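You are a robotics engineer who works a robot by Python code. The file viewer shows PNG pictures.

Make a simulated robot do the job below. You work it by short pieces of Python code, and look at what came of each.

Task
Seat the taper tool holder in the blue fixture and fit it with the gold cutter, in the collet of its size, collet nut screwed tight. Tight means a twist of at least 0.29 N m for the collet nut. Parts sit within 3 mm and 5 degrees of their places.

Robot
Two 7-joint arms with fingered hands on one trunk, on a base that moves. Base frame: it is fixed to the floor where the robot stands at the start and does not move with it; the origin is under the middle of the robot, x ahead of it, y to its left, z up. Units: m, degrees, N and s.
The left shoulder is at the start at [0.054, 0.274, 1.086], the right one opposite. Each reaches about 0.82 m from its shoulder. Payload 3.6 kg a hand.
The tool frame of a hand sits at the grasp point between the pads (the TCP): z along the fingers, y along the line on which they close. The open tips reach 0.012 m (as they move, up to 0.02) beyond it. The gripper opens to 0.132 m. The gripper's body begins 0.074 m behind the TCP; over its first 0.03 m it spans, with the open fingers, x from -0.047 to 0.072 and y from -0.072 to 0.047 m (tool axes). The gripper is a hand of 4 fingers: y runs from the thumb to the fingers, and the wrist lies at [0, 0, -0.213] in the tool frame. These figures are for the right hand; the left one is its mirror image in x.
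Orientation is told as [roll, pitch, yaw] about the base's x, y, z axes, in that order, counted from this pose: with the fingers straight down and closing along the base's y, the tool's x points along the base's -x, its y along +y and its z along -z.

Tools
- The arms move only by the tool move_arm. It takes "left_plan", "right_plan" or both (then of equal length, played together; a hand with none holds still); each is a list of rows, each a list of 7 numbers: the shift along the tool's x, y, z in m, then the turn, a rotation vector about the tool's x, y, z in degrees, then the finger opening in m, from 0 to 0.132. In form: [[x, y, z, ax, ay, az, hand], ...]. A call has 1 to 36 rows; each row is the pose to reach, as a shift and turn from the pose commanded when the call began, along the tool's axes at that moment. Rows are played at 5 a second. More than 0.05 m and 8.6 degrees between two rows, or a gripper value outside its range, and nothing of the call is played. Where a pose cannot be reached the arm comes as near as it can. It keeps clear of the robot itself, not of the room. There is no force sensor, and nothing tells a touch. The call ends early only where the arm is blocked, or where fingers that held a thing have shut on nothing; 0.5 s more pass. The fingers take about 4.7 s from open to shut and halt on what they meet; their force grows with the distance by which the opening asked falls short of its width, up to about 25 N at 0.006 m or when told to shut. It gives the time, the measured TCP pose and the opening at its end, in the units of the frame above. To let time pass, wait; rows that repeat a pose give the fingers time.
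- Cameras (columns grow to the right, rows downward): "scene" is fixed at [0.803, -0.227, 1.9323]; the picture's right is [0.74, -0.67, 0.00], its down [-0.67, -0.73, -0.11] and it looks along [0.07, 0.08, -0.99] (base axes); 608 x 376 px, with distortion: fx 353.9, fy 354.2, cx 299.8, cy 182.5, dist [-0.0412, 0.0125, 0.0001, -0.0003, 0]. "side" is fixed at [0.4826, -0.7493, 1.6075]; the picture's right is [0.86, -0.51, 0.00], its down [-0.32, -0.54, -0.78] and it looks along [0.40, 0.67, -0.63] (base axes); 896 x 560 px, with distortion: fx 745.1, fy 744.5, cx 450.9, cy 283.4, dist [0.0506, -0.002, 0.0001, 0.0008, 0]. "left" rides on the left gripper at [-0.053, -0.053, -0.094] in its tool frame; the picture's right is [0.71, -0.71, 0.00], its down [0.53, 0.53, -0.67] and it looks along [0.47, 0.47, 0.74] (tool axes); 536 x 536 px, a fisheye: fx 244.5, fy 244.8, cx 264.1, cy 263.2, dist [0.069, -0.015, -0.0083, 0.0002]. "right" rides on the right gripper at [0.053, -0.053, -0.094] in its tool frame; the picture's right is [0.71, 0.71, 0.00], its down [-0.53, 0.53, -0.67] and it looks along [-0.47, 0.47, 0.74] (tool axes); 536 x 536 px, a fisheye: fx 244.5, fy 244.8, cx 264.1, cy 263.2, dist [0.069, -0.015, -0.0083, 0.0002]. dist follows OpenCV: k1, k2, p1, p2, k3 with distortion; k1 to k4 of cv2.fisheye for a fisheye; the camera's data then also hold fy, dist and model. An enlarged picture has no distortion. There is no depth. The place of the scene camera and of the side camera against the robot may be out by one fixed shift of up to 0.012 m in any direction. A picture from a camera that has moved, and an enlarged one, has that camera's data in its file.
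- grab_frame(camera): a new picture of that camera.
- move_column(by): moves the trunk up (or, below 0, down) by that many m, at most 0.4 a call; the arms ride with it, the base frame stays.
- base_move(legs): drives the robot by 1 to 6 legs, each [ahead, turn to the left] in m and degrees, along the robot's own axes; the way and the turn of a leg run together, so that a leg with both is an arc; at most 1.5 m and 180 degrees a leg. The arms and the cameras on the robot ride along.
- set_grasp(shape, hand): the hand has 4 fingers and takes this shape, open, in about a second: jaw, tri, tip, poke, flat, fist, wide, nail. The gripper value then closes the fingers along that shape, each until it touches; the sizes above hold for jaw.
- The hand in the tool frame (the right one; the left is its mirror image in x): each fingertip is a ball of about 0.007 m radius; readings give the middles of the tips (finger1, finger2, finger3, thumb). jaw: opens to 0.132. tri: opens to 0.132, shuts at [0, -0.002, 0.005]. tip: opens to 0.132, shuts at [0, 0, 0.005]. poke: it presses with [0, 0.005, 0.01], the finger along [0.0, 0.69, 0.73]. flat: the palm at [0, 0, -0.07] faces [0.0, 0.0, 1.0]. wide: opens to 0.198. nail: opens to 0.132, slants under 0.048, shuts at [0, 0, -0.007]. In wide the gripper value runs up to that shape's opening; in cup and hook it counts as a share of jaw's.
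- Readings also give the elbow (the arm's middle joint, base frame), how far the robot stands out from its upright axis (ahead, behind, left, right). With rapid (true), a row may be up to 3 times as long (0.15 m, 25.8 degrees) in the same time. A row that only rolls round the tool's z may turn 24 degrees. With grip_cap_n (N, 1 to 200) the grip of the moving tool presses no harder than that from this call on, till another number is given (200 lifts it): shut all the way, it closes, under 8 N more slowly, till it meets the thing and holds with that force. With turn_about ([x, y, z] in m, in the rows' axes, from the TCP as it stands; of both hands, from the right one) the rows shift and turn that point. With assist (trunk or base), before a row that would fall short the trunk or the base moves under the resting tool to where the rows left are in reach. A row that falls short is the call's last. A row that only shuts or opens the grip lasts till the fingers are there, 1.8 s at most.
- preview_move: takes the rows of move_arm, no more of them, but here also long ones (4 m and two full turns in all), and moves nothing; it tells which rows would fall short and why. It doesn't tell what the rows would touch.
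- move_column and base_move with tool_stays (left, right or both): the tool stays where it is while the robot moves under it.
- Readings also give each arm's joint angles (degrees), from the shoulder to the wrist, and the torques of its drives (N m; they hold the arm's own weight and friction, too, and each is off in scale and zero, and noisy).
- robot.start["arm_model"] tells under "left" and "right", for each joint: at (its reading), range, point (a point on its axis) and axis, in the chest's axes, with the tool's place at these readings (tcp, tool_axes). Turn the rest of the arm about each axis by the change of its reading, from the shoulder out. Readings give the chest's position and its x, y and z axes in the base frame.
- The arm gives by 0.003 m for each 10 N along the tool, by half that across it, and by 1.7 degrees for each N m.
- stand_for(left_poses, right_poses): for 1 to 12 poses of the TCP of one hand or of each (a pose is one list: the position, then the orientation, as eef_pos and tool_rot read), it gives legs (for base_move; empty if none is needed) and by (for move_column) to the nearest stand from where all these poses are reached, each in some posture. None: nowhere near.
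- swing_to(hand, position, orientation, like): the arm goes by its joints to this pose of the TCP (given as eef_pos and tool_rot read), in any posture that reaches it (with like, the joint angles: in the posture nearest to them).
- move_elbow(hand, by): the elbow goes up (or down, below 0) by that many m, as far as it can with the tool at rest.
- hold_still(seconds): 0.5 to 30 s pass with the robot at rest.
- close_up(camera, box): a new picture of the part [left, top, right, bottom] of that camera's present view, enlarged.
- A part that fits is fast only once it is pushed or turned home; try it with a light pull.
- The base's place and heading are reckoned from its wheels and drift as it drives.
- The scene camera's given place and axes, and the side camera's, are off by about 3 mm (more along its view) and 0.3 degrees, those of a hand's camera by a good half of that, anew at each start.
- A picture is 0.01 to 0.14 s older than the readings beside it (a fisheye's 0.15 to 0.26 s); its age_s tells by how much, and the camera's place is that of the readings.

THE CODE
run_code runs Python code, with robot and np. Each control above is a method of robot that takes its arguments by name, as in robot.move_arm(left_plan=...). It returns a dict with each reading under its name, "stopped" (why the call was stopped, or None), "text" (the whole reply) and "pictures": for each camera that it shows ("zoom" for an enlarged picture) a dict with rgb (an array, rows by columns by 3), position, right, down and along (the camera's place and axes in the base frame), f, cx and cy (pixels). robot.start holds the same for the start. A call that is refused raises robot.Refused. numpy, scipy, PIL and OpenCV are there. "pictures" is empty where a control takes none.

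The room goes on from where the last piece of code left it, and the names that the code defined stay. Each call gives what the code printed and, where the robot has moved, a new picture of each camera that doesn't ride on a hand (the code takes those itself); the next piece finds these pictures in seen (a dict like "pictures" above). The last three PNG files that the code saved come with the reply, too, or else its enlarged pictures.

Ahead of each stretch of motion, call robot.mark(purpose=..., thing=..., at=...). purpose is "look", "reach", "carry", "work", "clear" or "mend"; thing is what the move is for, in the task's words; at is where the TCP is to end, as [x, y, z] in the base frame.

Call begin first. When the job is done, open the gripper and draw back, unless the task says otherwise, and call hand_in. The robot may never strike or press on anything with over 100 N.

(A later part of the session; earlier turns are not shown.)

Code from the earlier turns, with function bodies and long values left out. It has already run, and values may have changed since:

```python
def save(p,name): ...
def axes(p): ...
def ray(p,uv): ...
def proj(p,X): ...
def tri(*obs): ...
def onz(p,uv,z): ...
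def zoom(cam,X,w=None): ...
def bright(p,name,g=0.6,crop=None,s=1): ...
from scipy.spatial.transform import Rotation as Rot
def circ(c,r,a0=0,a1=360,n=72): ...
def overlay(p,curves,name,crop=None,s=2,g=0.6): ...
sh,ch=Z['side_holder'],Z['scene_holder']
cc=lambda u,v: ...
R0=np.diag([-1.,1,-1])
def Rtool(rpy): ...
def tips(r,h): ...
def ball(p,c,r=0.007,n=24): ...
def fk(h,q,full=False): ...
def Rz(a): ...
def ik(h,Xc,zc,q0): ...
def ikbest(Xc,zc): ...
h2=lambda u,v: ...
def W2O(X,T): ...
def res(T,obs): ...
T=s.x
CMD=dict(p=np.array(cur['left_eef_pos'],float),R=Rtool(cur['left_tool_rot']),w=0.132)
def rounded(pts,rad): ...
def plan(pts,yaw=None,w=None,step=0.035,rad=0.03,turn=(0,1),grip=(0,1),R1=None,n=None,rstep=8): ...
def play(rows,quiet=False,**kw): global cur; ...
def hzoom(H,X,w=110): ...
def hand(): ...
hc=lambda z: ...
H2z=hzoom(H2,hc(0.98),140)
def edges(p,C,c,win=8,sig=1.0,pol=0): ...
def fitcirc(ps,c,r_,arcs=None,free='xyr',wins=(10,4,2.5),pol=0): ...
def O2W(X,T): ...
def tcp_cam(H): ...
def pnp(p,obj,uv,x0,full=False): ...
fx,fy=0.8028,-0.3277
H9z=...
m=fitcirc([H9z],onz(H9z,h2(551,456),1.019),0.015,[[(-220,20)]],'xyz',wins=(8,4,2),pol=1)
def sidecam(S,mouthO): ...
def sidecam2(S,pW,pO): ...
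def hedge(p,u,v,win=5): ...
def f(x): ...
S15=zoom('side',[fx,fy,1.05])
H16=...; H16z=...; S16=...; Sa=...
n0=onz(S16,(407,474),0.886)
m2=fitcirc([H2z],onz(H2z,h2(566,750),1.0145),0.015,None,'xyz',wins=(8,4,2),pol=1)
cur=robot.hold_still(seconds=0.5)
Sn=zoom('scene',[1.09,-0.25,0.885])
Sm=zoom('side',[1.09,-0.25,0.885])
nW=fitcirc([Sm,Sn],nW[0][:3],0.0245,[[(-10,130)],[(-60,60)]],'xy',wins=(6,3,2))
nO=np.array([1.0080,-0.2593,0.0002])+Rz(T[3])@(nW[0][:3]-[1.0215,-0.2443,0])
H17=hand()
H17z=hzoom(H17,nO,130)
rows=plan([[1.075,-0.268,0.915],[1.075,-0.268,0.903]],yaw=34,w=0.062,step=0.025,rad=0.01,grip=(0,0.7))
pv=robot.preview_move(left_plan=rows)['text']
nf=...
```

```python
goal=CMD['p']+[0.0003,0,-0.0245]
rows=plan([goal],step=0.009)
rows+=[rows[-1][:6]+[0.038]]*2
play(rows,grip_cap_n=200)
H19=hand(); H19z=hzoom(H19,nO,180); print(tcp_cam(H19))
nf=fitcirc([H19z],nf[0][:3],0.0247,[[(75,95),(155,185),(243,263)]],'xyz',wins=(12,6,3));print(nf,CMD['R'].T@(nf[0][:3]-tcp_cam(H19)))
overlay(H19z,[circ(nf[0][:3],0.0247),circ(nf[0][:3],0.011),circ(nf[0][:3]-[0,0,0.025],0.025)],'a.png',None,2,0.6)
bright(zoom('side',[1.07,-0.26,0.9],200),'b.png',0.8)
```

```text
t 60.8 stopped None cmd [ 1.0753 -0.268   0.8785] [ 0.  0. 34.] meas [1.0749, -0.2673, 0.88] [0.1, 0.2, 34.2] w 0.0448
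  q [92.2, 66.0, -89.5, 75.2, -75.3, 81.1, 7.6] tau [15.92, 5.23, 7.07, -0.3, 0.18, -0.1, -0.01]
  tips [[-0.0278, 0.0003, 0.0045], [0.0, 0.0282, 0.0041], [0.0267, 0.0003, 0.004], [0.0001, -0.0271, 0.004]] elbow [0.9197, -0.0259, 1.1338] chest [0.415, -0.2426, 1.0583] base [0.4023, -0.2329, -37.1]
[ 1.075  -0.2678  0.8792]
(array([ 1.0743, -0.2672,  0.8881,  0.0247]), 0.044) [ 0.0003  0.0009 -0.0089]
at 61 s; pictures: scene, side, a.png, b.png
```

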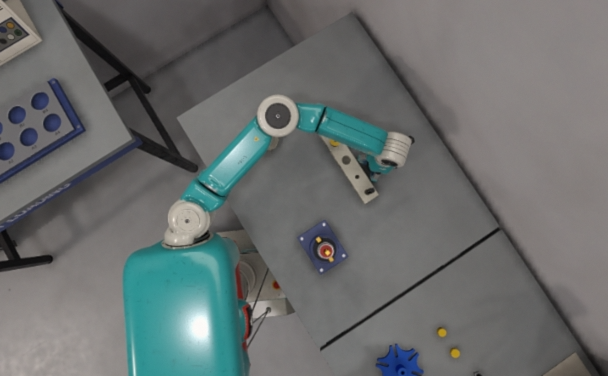

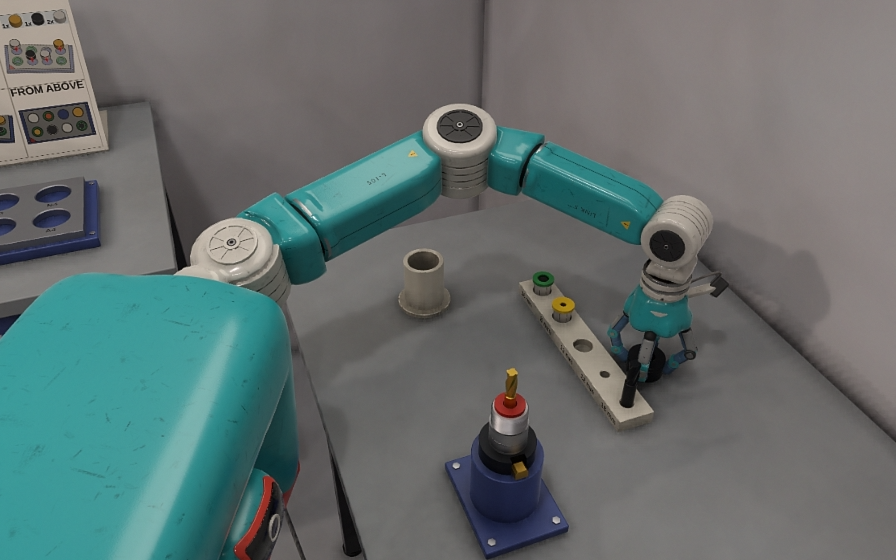

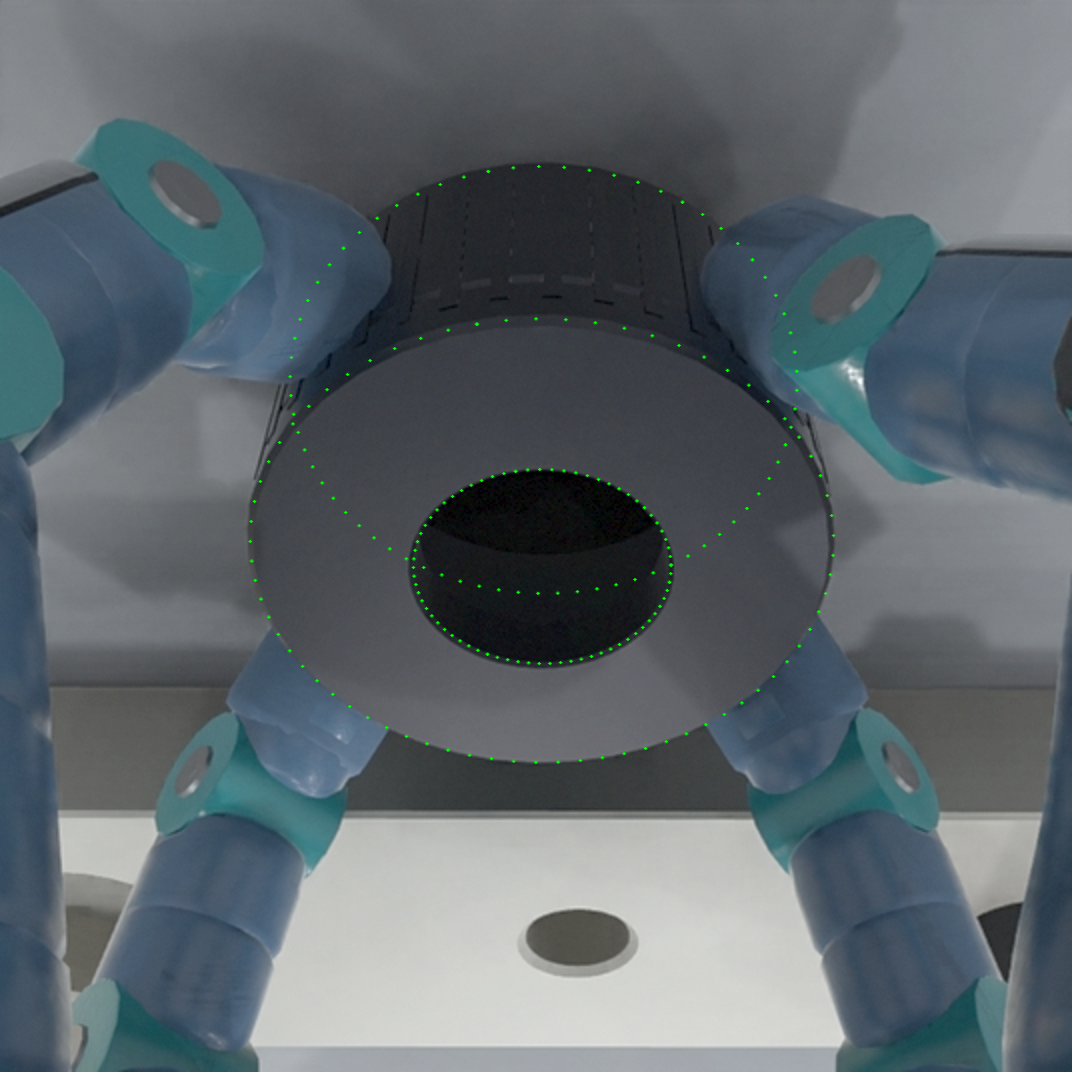

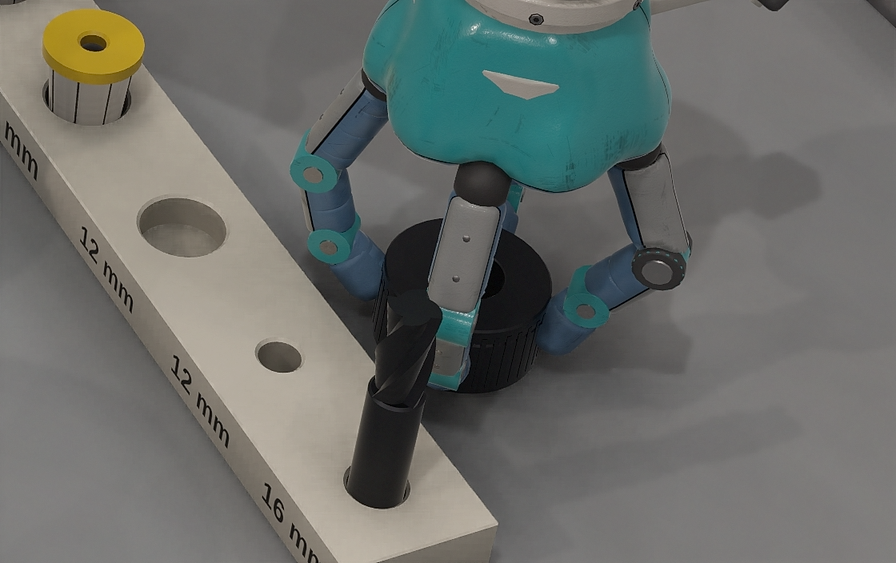

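```python
robot.mark(purpose='carry',thing='collet nut',at=[0.790,-0.338,1.03])
p=CMD['p']
rows=plan([[p[0],p[1],1.05],[0.88,-0.315,1.125],[0.7900,-0.3378,1.125],[0.7900,-0.3378,1.072]],yaw=135,step=0.028,rad=[0.065,0.04,0.022],turn=(0.22,0.92))
pv=robot.preview_move(left_plan=rows)['text'];print(len(rows),pv)
if pv.startswith('every'):
    play(rows)
    H20=hand(); H20z=hzoom(H20,[0.790,-0.337,1.055],200); bright(H20z,'a.png',0.6,None,2); S20=zoom('side',[fx,fy,1.05]); bright(S20,'b.png',0.7,(200,0,700,563),2);print(tcp_cam(H20))
```

```text
24 every row is in reach
left fingertips at the last pose, as now bent (base frame): [[0.769, -0.317, 1.07], [0.769, -0.357, 1.07], [0.808, -0.356, 1.07], [0.808, -0.318, 1.07]]
t 65.9 stopped None cmd [ 0.79   -0.3378  1.072 ] [  0.   0. 135.] meas [0.7893, -0.3365, 1.0734] [0.0, 0.2, 134.8] w 0.0448
  q [132.3, 61.7, -94.1, 109.7, -50.3, 85.8, 151.5] tau [11.95, 2.34, 6.02, -2.34, 0.2, -0.09, -0.03]
  tips [[-0.0278, 0.0003, 0.0045], [0.0, 0.0282, 0.0041], [0.0267, 0.0003, 0.004], [0.0001, -0.0271, 0.004]] elbow [0.8479, -0.0527, 1.2901] chest [0.4133, -0.2426, 1.059] base [0.4023, -0.2329, -37.1]
[ 0.7893 -0.335   1.0733]
at 66 s; pictures: scene, side, a.png, b.png
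```

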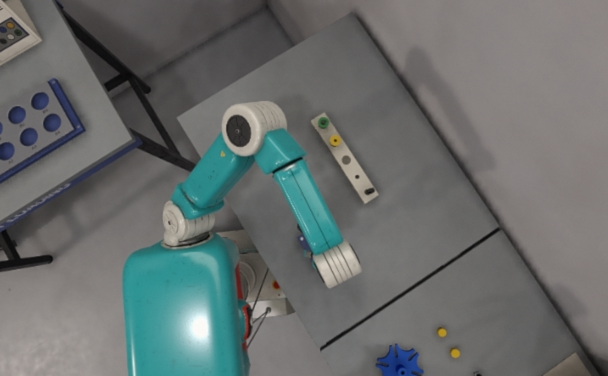

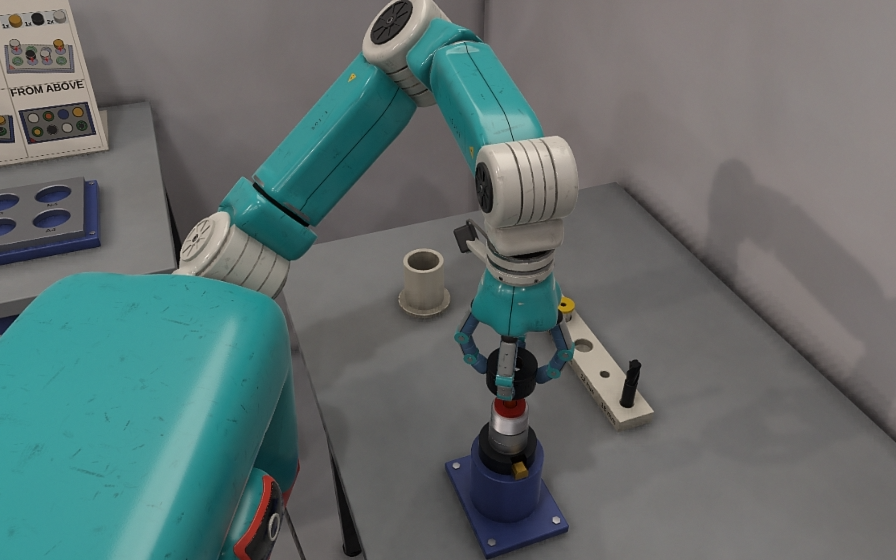

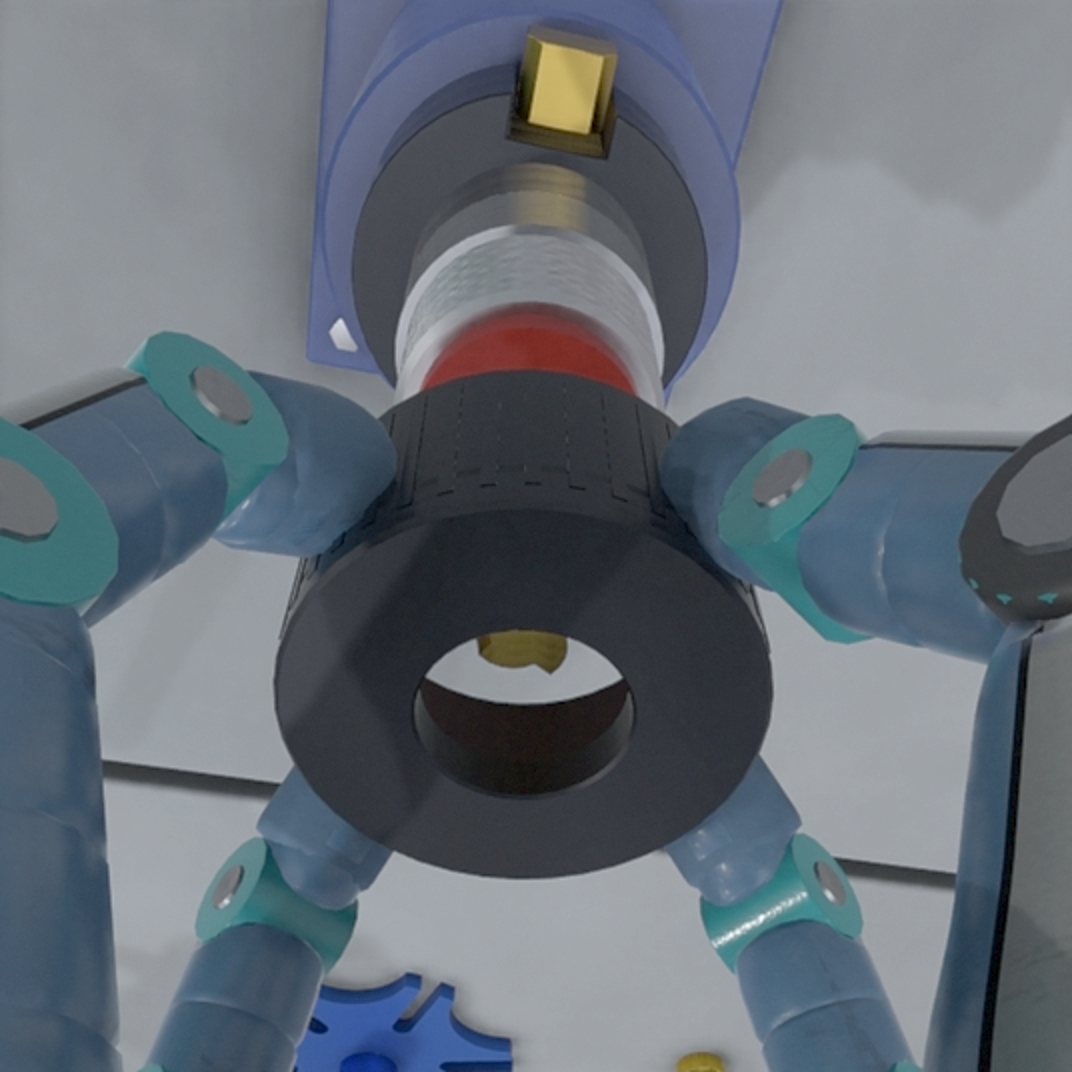

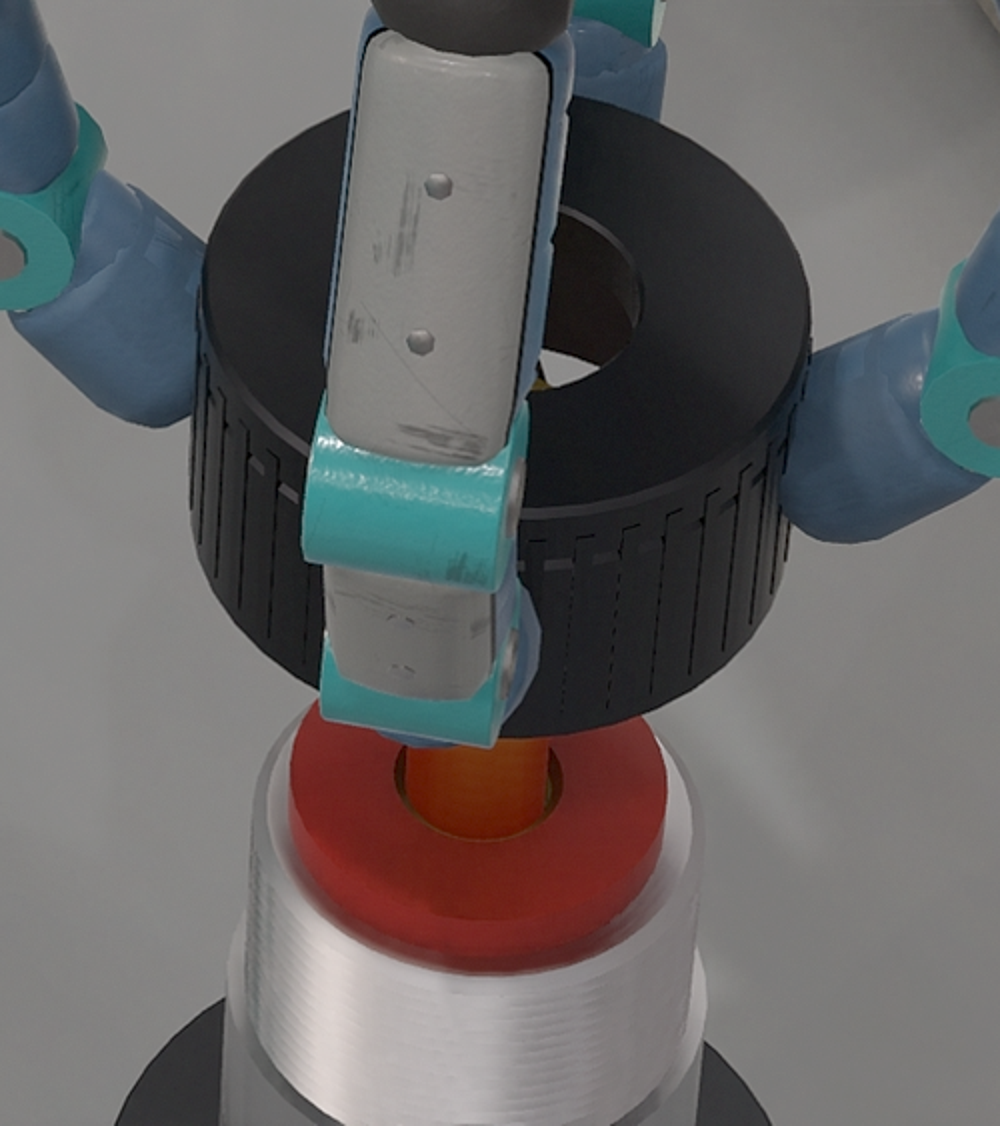

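```python
ff=fitcirc([H20z],[0.7895,-0.336,0.9655],0.0316,[[(-30,20),(160,210)]],'xyz',wins=(6,3,2));print('flange',ff)
nf=fitcirc([H20z],[0.789,-0.3355,1.082],0.0247,[[(-5,15),(165,185),(255,285)]],'xyz',wins=(8,4,2));print('nut',nf)
S20o=sidecam2(S20,np.array([0.8027,-0.3273,0.9655]),ff[0][:3])
nb=fitcirc([H20z,S20o],nf[0][:3],0.0247,[[(-5,15),(165,185),(255,285)],[(-35,15),(95,135)]],'xyzr',wins=(8,4,2));print('both',nb)
print('side only',fitcirc([S20],[0.8027,-0.3271,nf[0][2]-ff[0][2]+0.9655],0.0247,[[(-35,15),(95,135)]],'xy',wins=(10,4,2)))
overlay(H20z,[circ(ff[0][:3],0.0316),circ(ff[0][:3]+[0,0,0.0527],0.01625),circ(ff[0][:3]+[0,0,0.031],0.021),circ(nb[0][:3],0.0247),circ(nb[0][:3]-[0,0,0.0255],0.025),circ(nb[0][:3]-[0,0,0.006],0.011)],'a.png')
```

```text
flange (array([ 0.7887, -0.3371,  0.9643,  0.0316]), 0.003)
nut (array([ 0.7884, -0.3352,  1.0822,  0.0247]), 0.009)
both (array([ 0.7884, -0.3359,  1.0815,  0.0249]), 0.014)
side only (array([ 0.8013, -0.3282,  1.0834,  0.0247]), 0.079)
at 66 s; pictures: a.png
```

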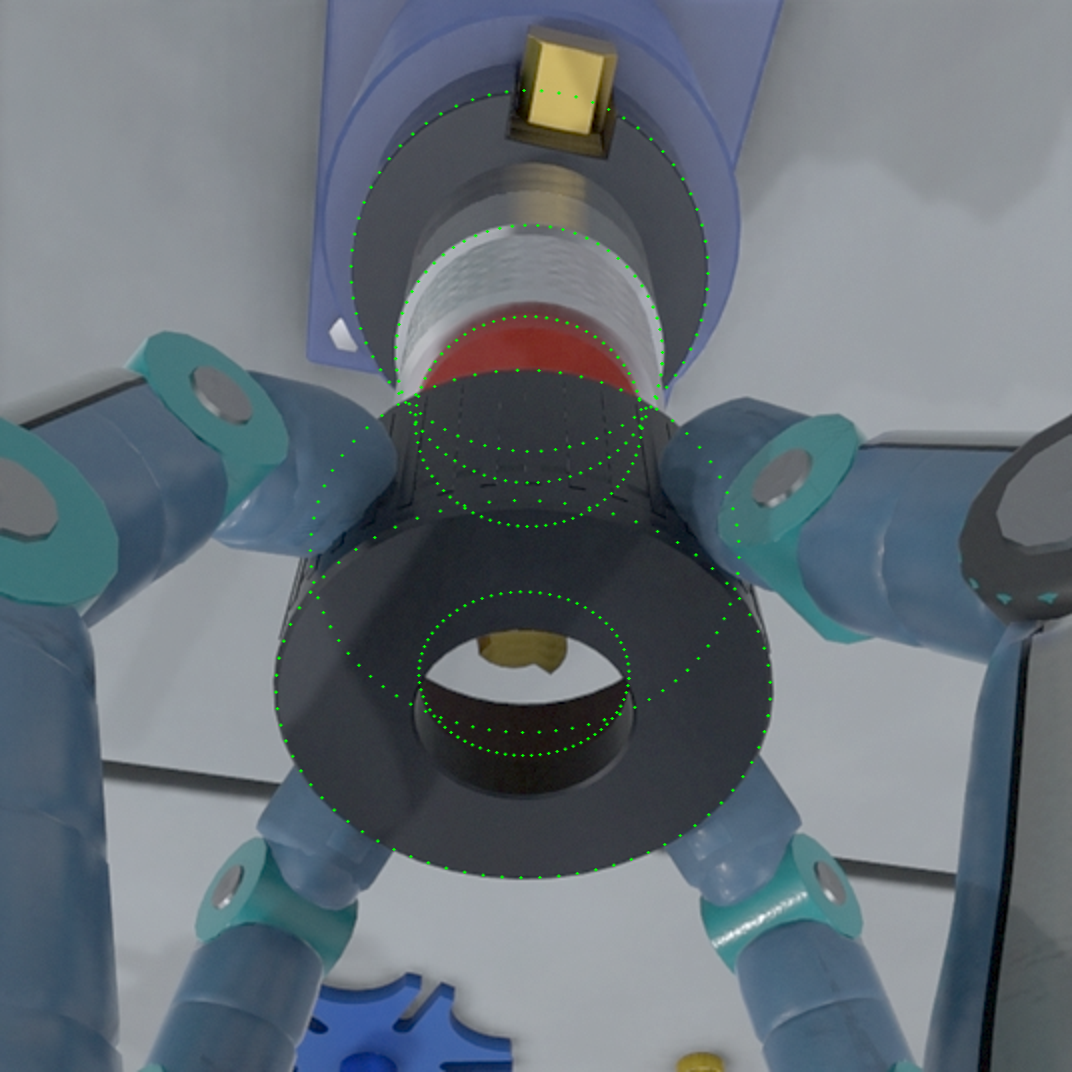

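```python
def wrench(r,r0):
    q=r['left_joint angles'];X,RT,P_,A_=fk('left',q,True);Rch=np.array(r['chest axes']).T
    J=np.vstack([Rch@np.cross(A_,X-P_).T,Rch@A_.T])
    dt=np.array(r['left_joint torques'])-np.array(r0['left_joint torques']);w=1/np.array([.4,.4,.2,.2,.07,.07,.03])
    Jr=J[[0,1,2,5]]
    return -np.linalg.lstsq(Jr.T*w[:,None],dt*w,rcond=None)[0]
def nutz(z0,save_=None):
    S=zoom('side',[fx,fy,1.03])
    yaw=Rot.from_matrix(CMD['R']@R0).as_euler('xyz',degrees=True)[2]
    f=fitcirc([S],[0.8027,-0.3271,z0],0.025,[[(-175,-80)]],'z',wins=(25,8,3),pol=1)
    if save_: overlay(S,[circ(f[0][:3],0.025,-200,-50,30)],save_,(200,0,700,563),2,0.6)
    return round(f[0][2],4),f[1]
free=cur
goal=CMD['p']+[0.0003,-0.0008,-0.044]
rows=plan([[goal[0],goal[1],1.055],goal],yaw=146,step=0.007,rad=0.005,turn=(0,0.6))
play(rows);print(wrench(cur,free))
H21=hand(); H21z=hzoom(H21,[0.790,-0.337,1.02],200); bright(H21z,'a.png',0.6,None,2);print(tcp_cam(H21),nutz(1.0135,'b.png'))
```

```text
t 68.1 stopped None cmd [ 0.7903 -0.3386  1.028 ] [  0.   0. 146.] meas [0.7887, -0.3377, 1.0307] [0.1, 0.0, 146.0] w 0.0448
  q [130.3, 61.0, -97.9, 114.1, -53.4, 79.2, 164.0] tau [12.19, 1.57, 6.14, -1.98, 0.21, -0.09, -0.01]
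  tips [[-0.0278, 0.0003, 0.0045], [0.0, 0.0282, 0.0041], [0.0267, 0.0003, 0.004], [0.0001, -0.0271, 0.004]] elbow [0.8539, -0.0584, 1.2831] chest [0.4132, -0.2427, 1.059] base [0.4023, -0.2329, -37.1]
[ 0.3556 -0.0134  0.3526 -0.0083]
[ 0.7903 -0.3368  1.0304] (np.float64(1.0114), 0.13)
at 68 s; pictures: scene, side, a.png, b.png
```

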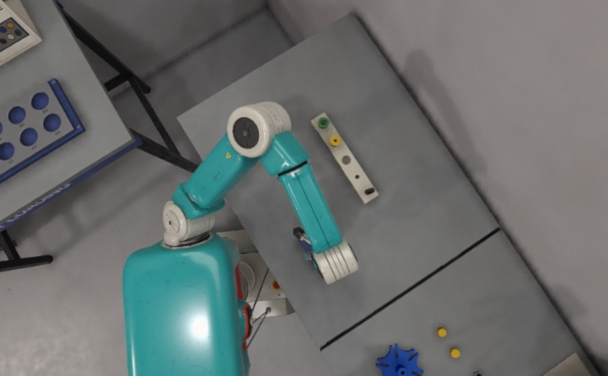

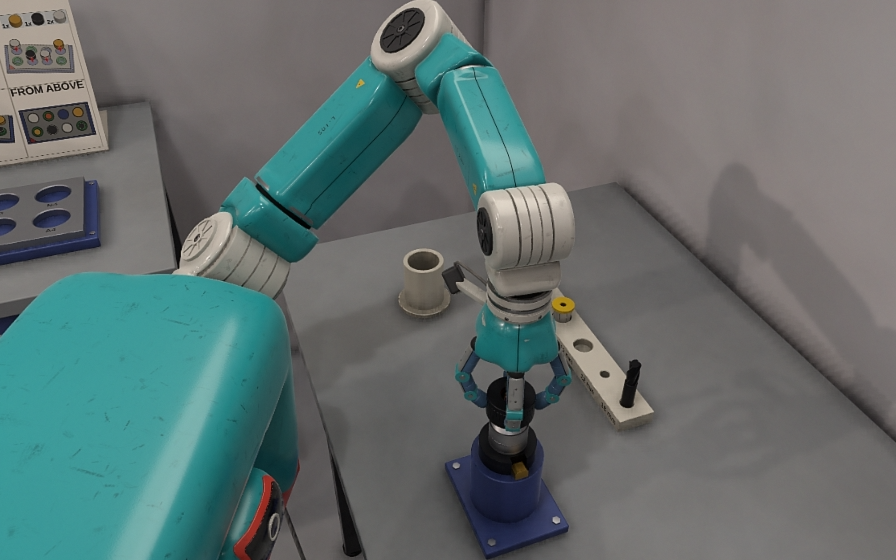

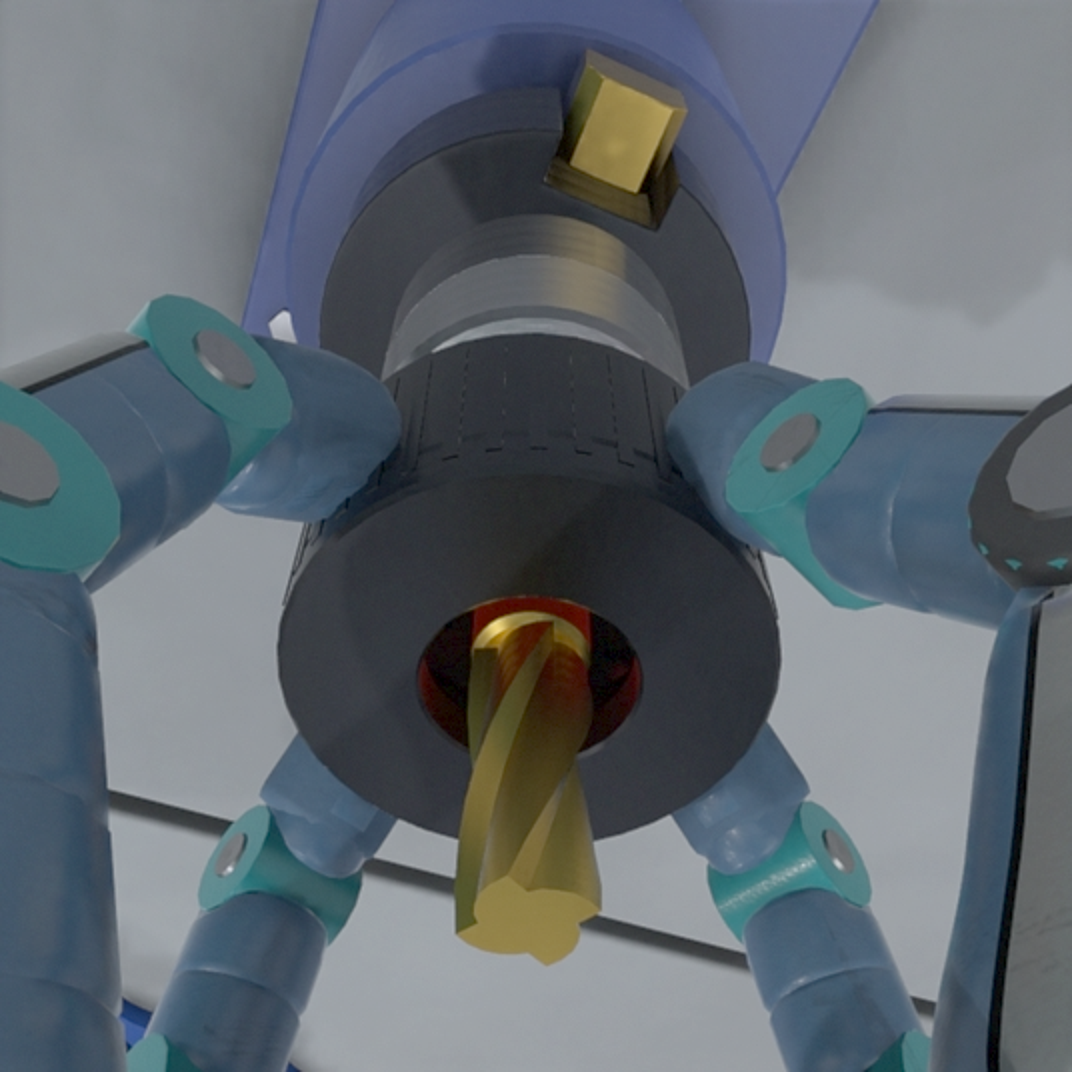

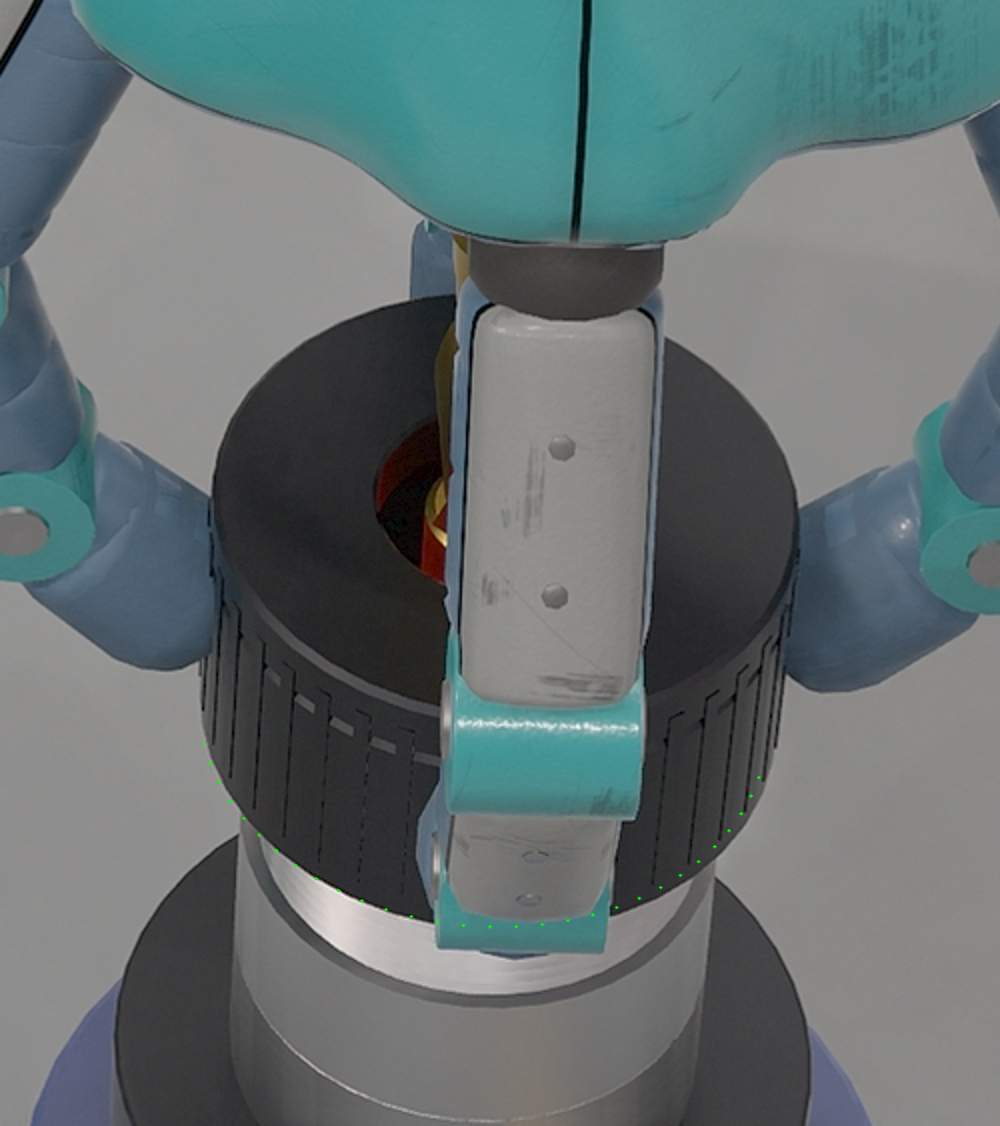

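```python
free=cur
for dz in [0.006,0.003,0.002]:
    play(plan([CMD['p']-[0,0,dz]],step=0.003),True);F=wrench(cur,free)
    print('  F',F,'nut',nutz(max(1.004,1.0114-(1.028-CMD['p'][2])+F[2]*0.0003),'b.png'))
    if F[2]>3.5: break
H22=hand(); H22z=hzoom(H22,[0.790,-0.337,1.015],200); bright(H22z,'a.png',0.6,None,2)
```

```text
t 68.9 stopped None cmd [ 0.7903 -0.3386  1.022 ] [  0.   0. 146.] meas [0.7893, -0.3379, 1.0282] [0.1, 0.0, 146.0] w 0.045
  q [130.0, 60.9, -98.0, 114.6, -54.0, 78.7, 164.3] tau [9.91, 0.09, 5.08, -0.46, 0.5, -0.72, 0.03]
  F [ 2.2976  2.3007  7.8624 -0.0361] nut (np.float64(1.0084), 0.115)
at 69 s; pictures: scene, side, b.png, a.png
```

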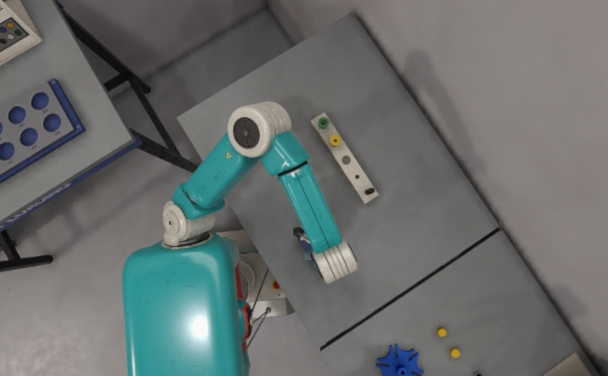

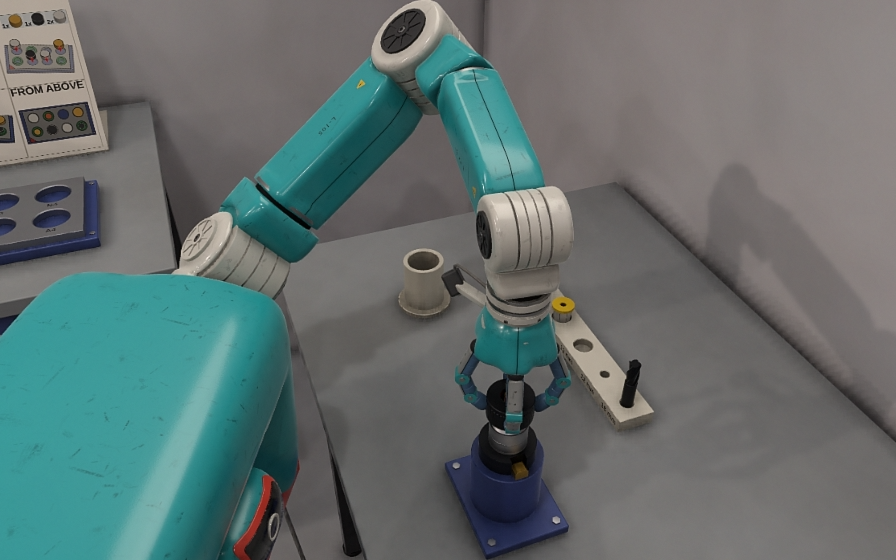

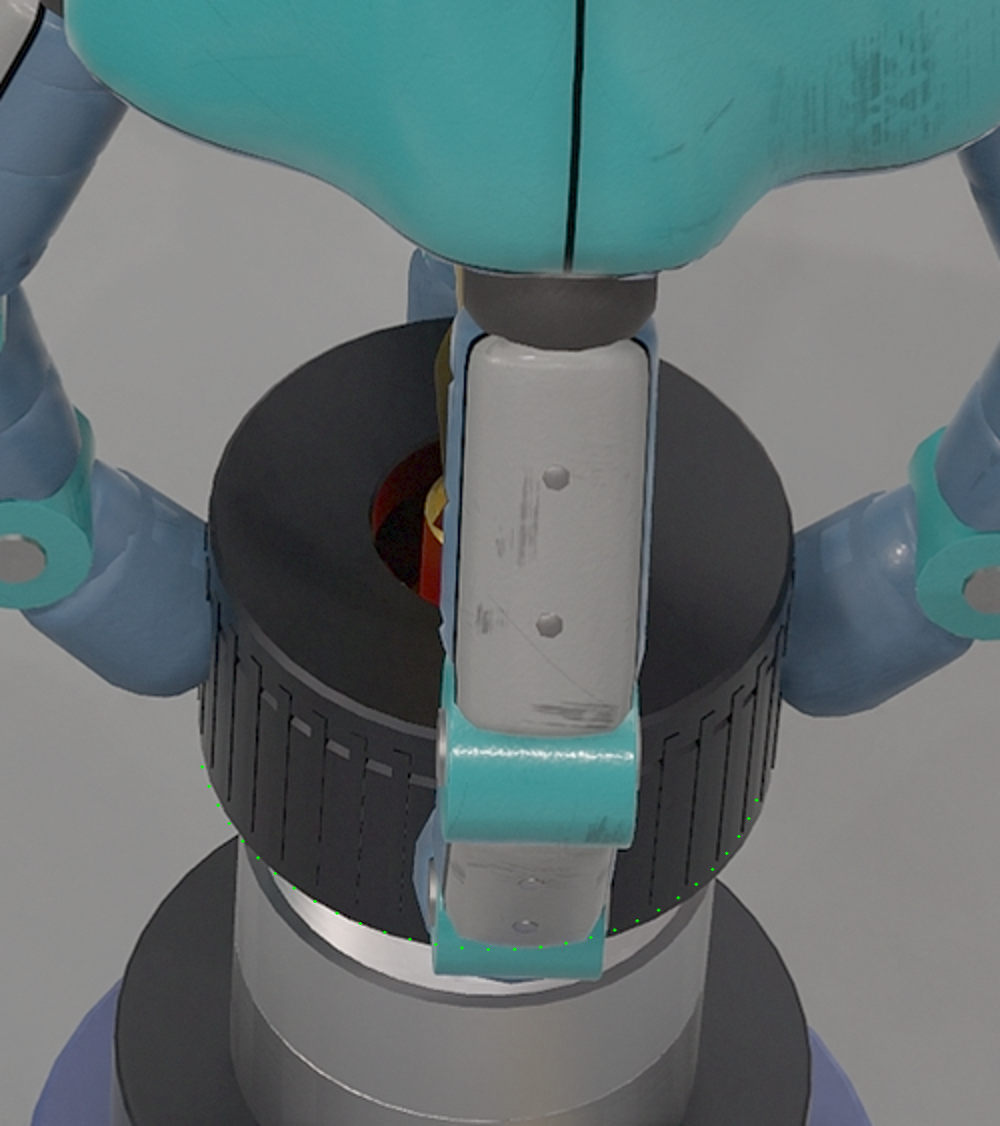

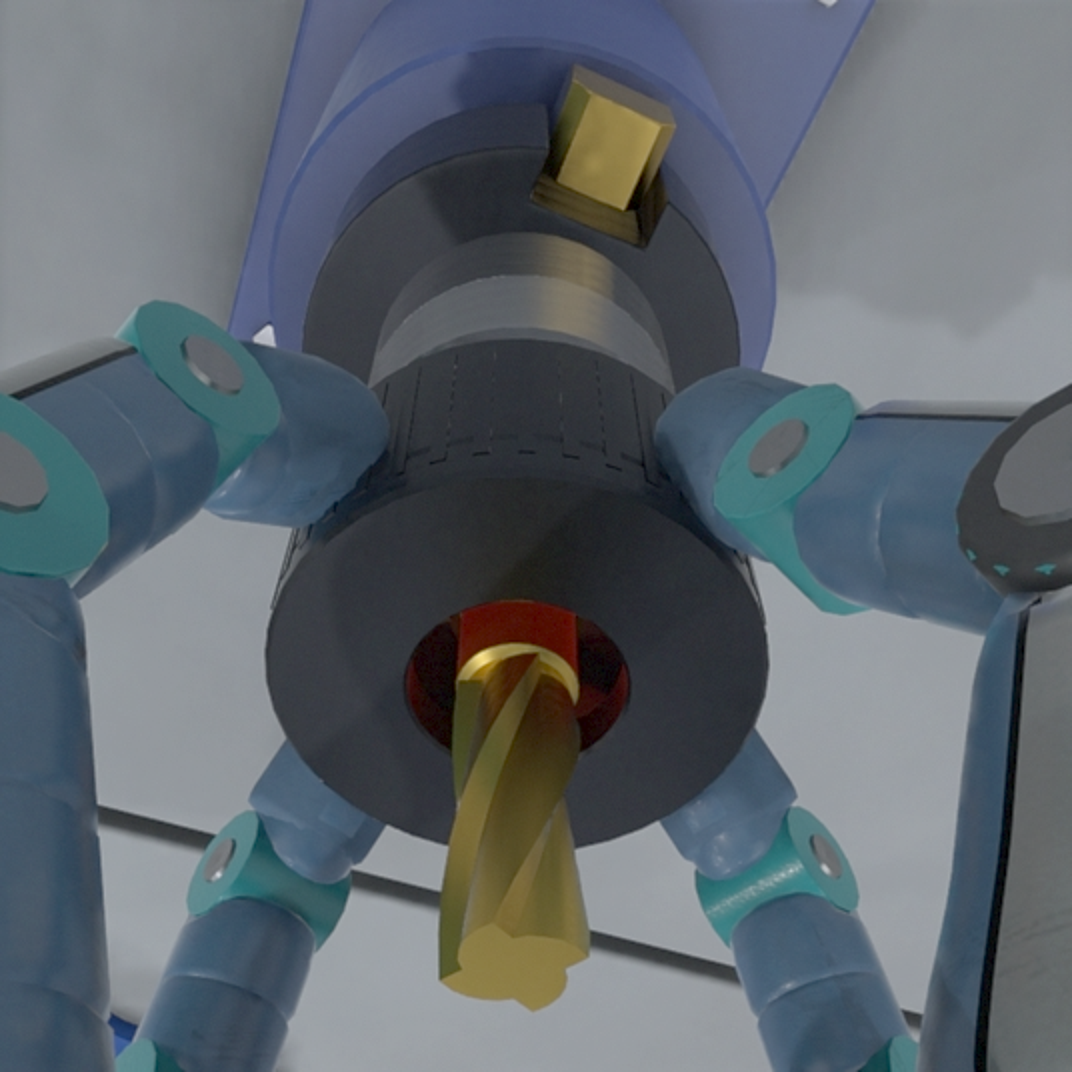

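```python
robot.mark(purpose='work',thing='collet nut',at=CMD['p'].tolist())
def roll(a,step=20,w=None,shift=(0,0,0)):
    n=int(np.ceil(abs(a)/step));v=np.ones(n+1) if n>2 else np.ones(n)
    if n>2: v[0]=v[-1]=.5
    s=np.cumsum(v)/v.sum();d=CMD['R'].T@np.array(shift,float)
    return [[float(x) for x in [*(d*k),0,0,a*k,CMD['w'] if w is None else w]] for k in s]
play(roll(160));print('  F',wrench(cur,free),'nut',nutz(1.0078,'b.png'))
H23=hand(); H23z=hzoom(H23,[0.790,-0.337,1.015],200); bright(H23z,'a.png',0.6,None,2)
```

```text
t 71.1 stopped None cmd [ 0.7903 -0.3386  1.022 ] [  0.   0. -14.] meas [0.7879, -0.3385, 1.026] [-0.2, 0.2, -14.1] w 0.045
  q [109.9, 59.5, -72.2, 114.4, -63.0, 93.0, 13.2] tau [11.56, 3.67, 5.1, -1.02, -0.35, 0.43, -0.12]
  tips [[-0.0278, 0.0003, 0.0045], [0.0, 0.0282, 0.0041], [0.0267, 0.0003, 0.004], [0.0001, -0.0271, 0.004]] elbow [0.897, -0.0721, 1.2125] chest [0.4138, -0.2428, 1.059] base [0.4023, -0.2329, -37.1]
  F [-3.2211 -1.4202  2.5436  0.1217] nut (np.float64(1.0076), 0.143)
at 71 s; pictures: scene, side, b.png, a.png
```

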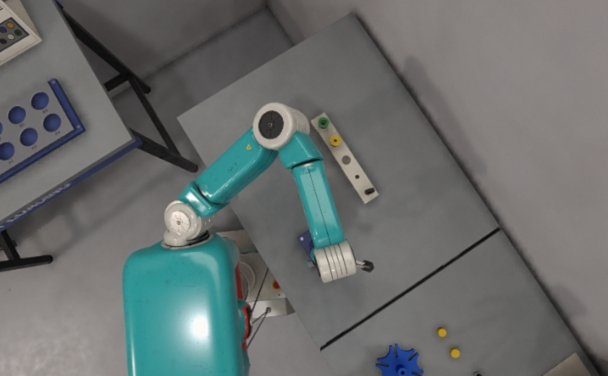

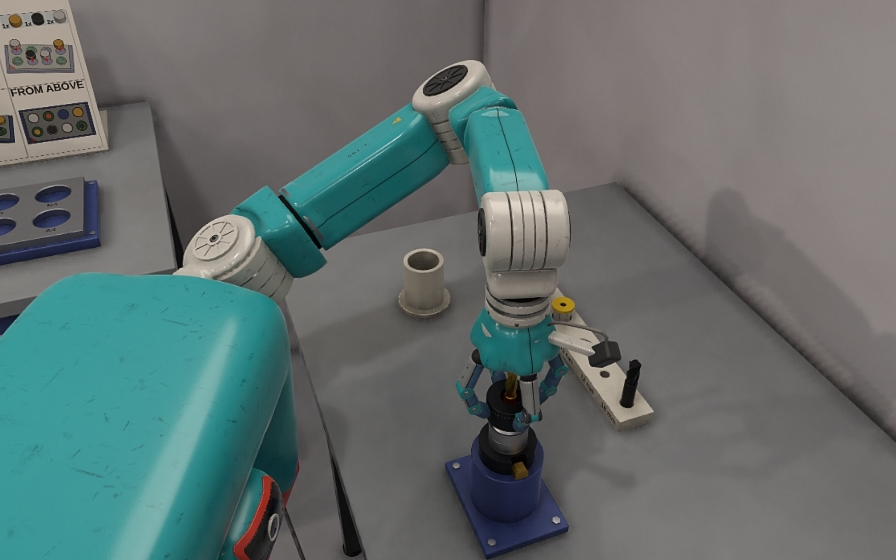

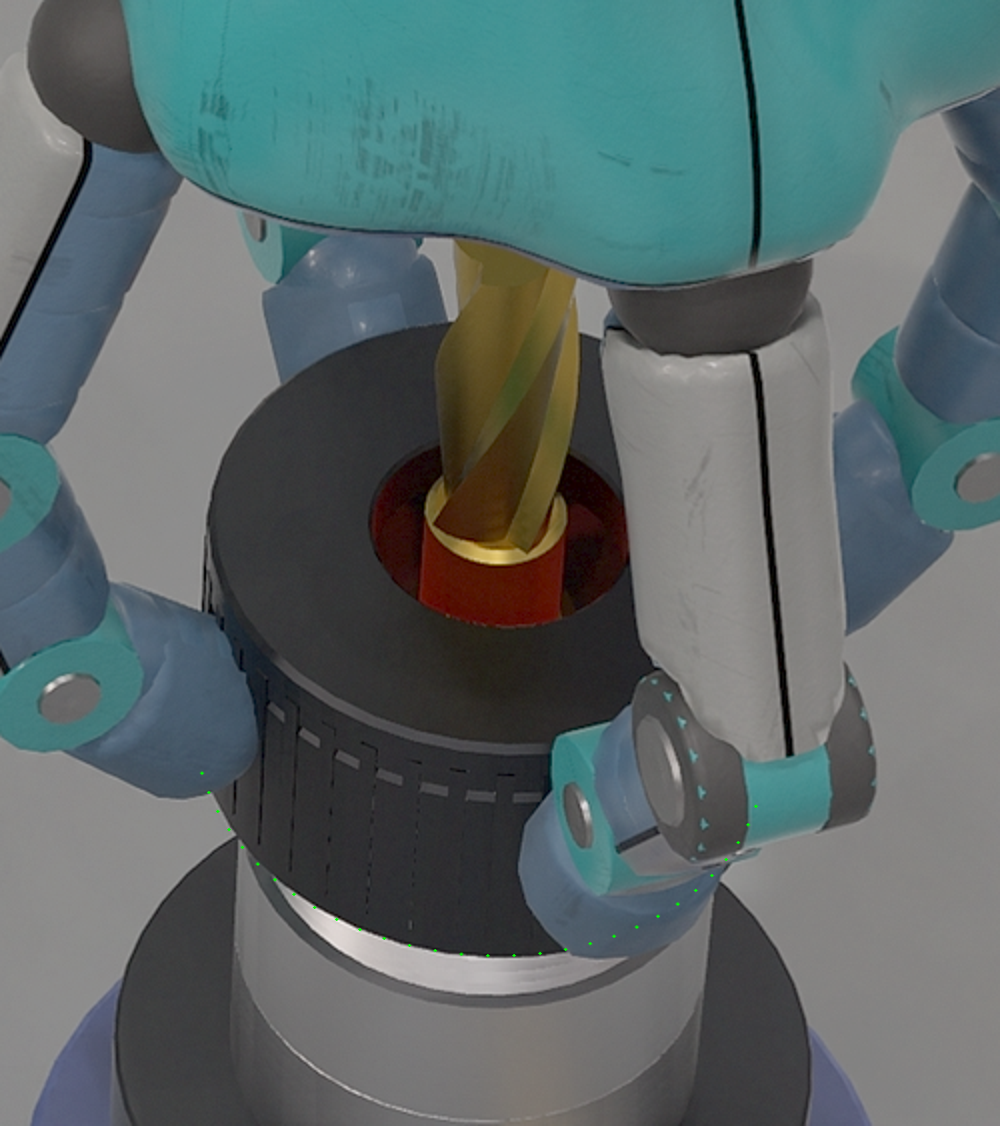

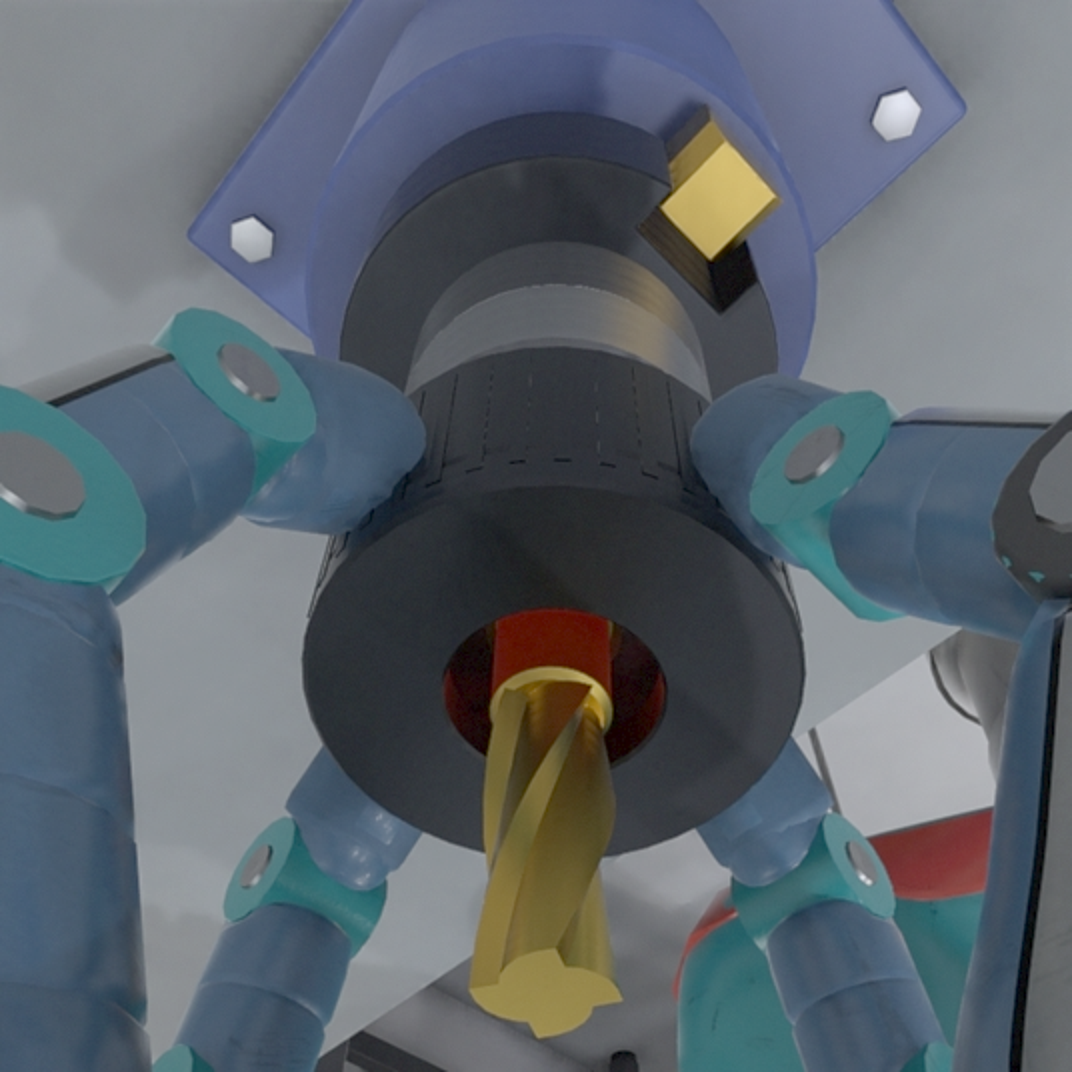

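```python
rows=roll(170,shift=(-0.0001,0,-0.0003))
try:
    play(rows)
except robot.Refused as e:
    print(e);play(roll(170))
print('  F',wrench(cur,free),'nut',nutz(1.007,'b.png'))
H24=hand(); H24z=hzoom(H24,[0.790,-0.337,1.015],200); bright(H24z,'a.png',0.6,None,2)
```

```text
t 73.5 stopped None cmd [ 0.7902 -0.3386  1.0217] [  0.   0. 176.] meas [0.7878, -0.3371, 1.0253] [-0.1, 0.0, 175.9] w 0.045
  q [99.8, 55.6, -58.9, 114.0, -67.5, 102.3, -152.9] tau [11.91, 2.83, 5.87, -0.09, -0.17, -0.82, -0.1]
  tips [[-0.0278, 0.0003, 0.0045], [0.0, 0.0282, 0.0041], [0.0267, 0.0003, 0.004], [0.0001, -0.0271, 0.004]] elbow [0.908, -0.0864, 1.1708] chest [0.4141, -0.2426, 1.0588] base [0.4023, -0.2329, -37.1]
  F [0.6205 3.077  3.3857 0.1091] nut (np.float64(1.0068), 0.2)
at 74 s; pictures: scene, side, b.png, a.png
```

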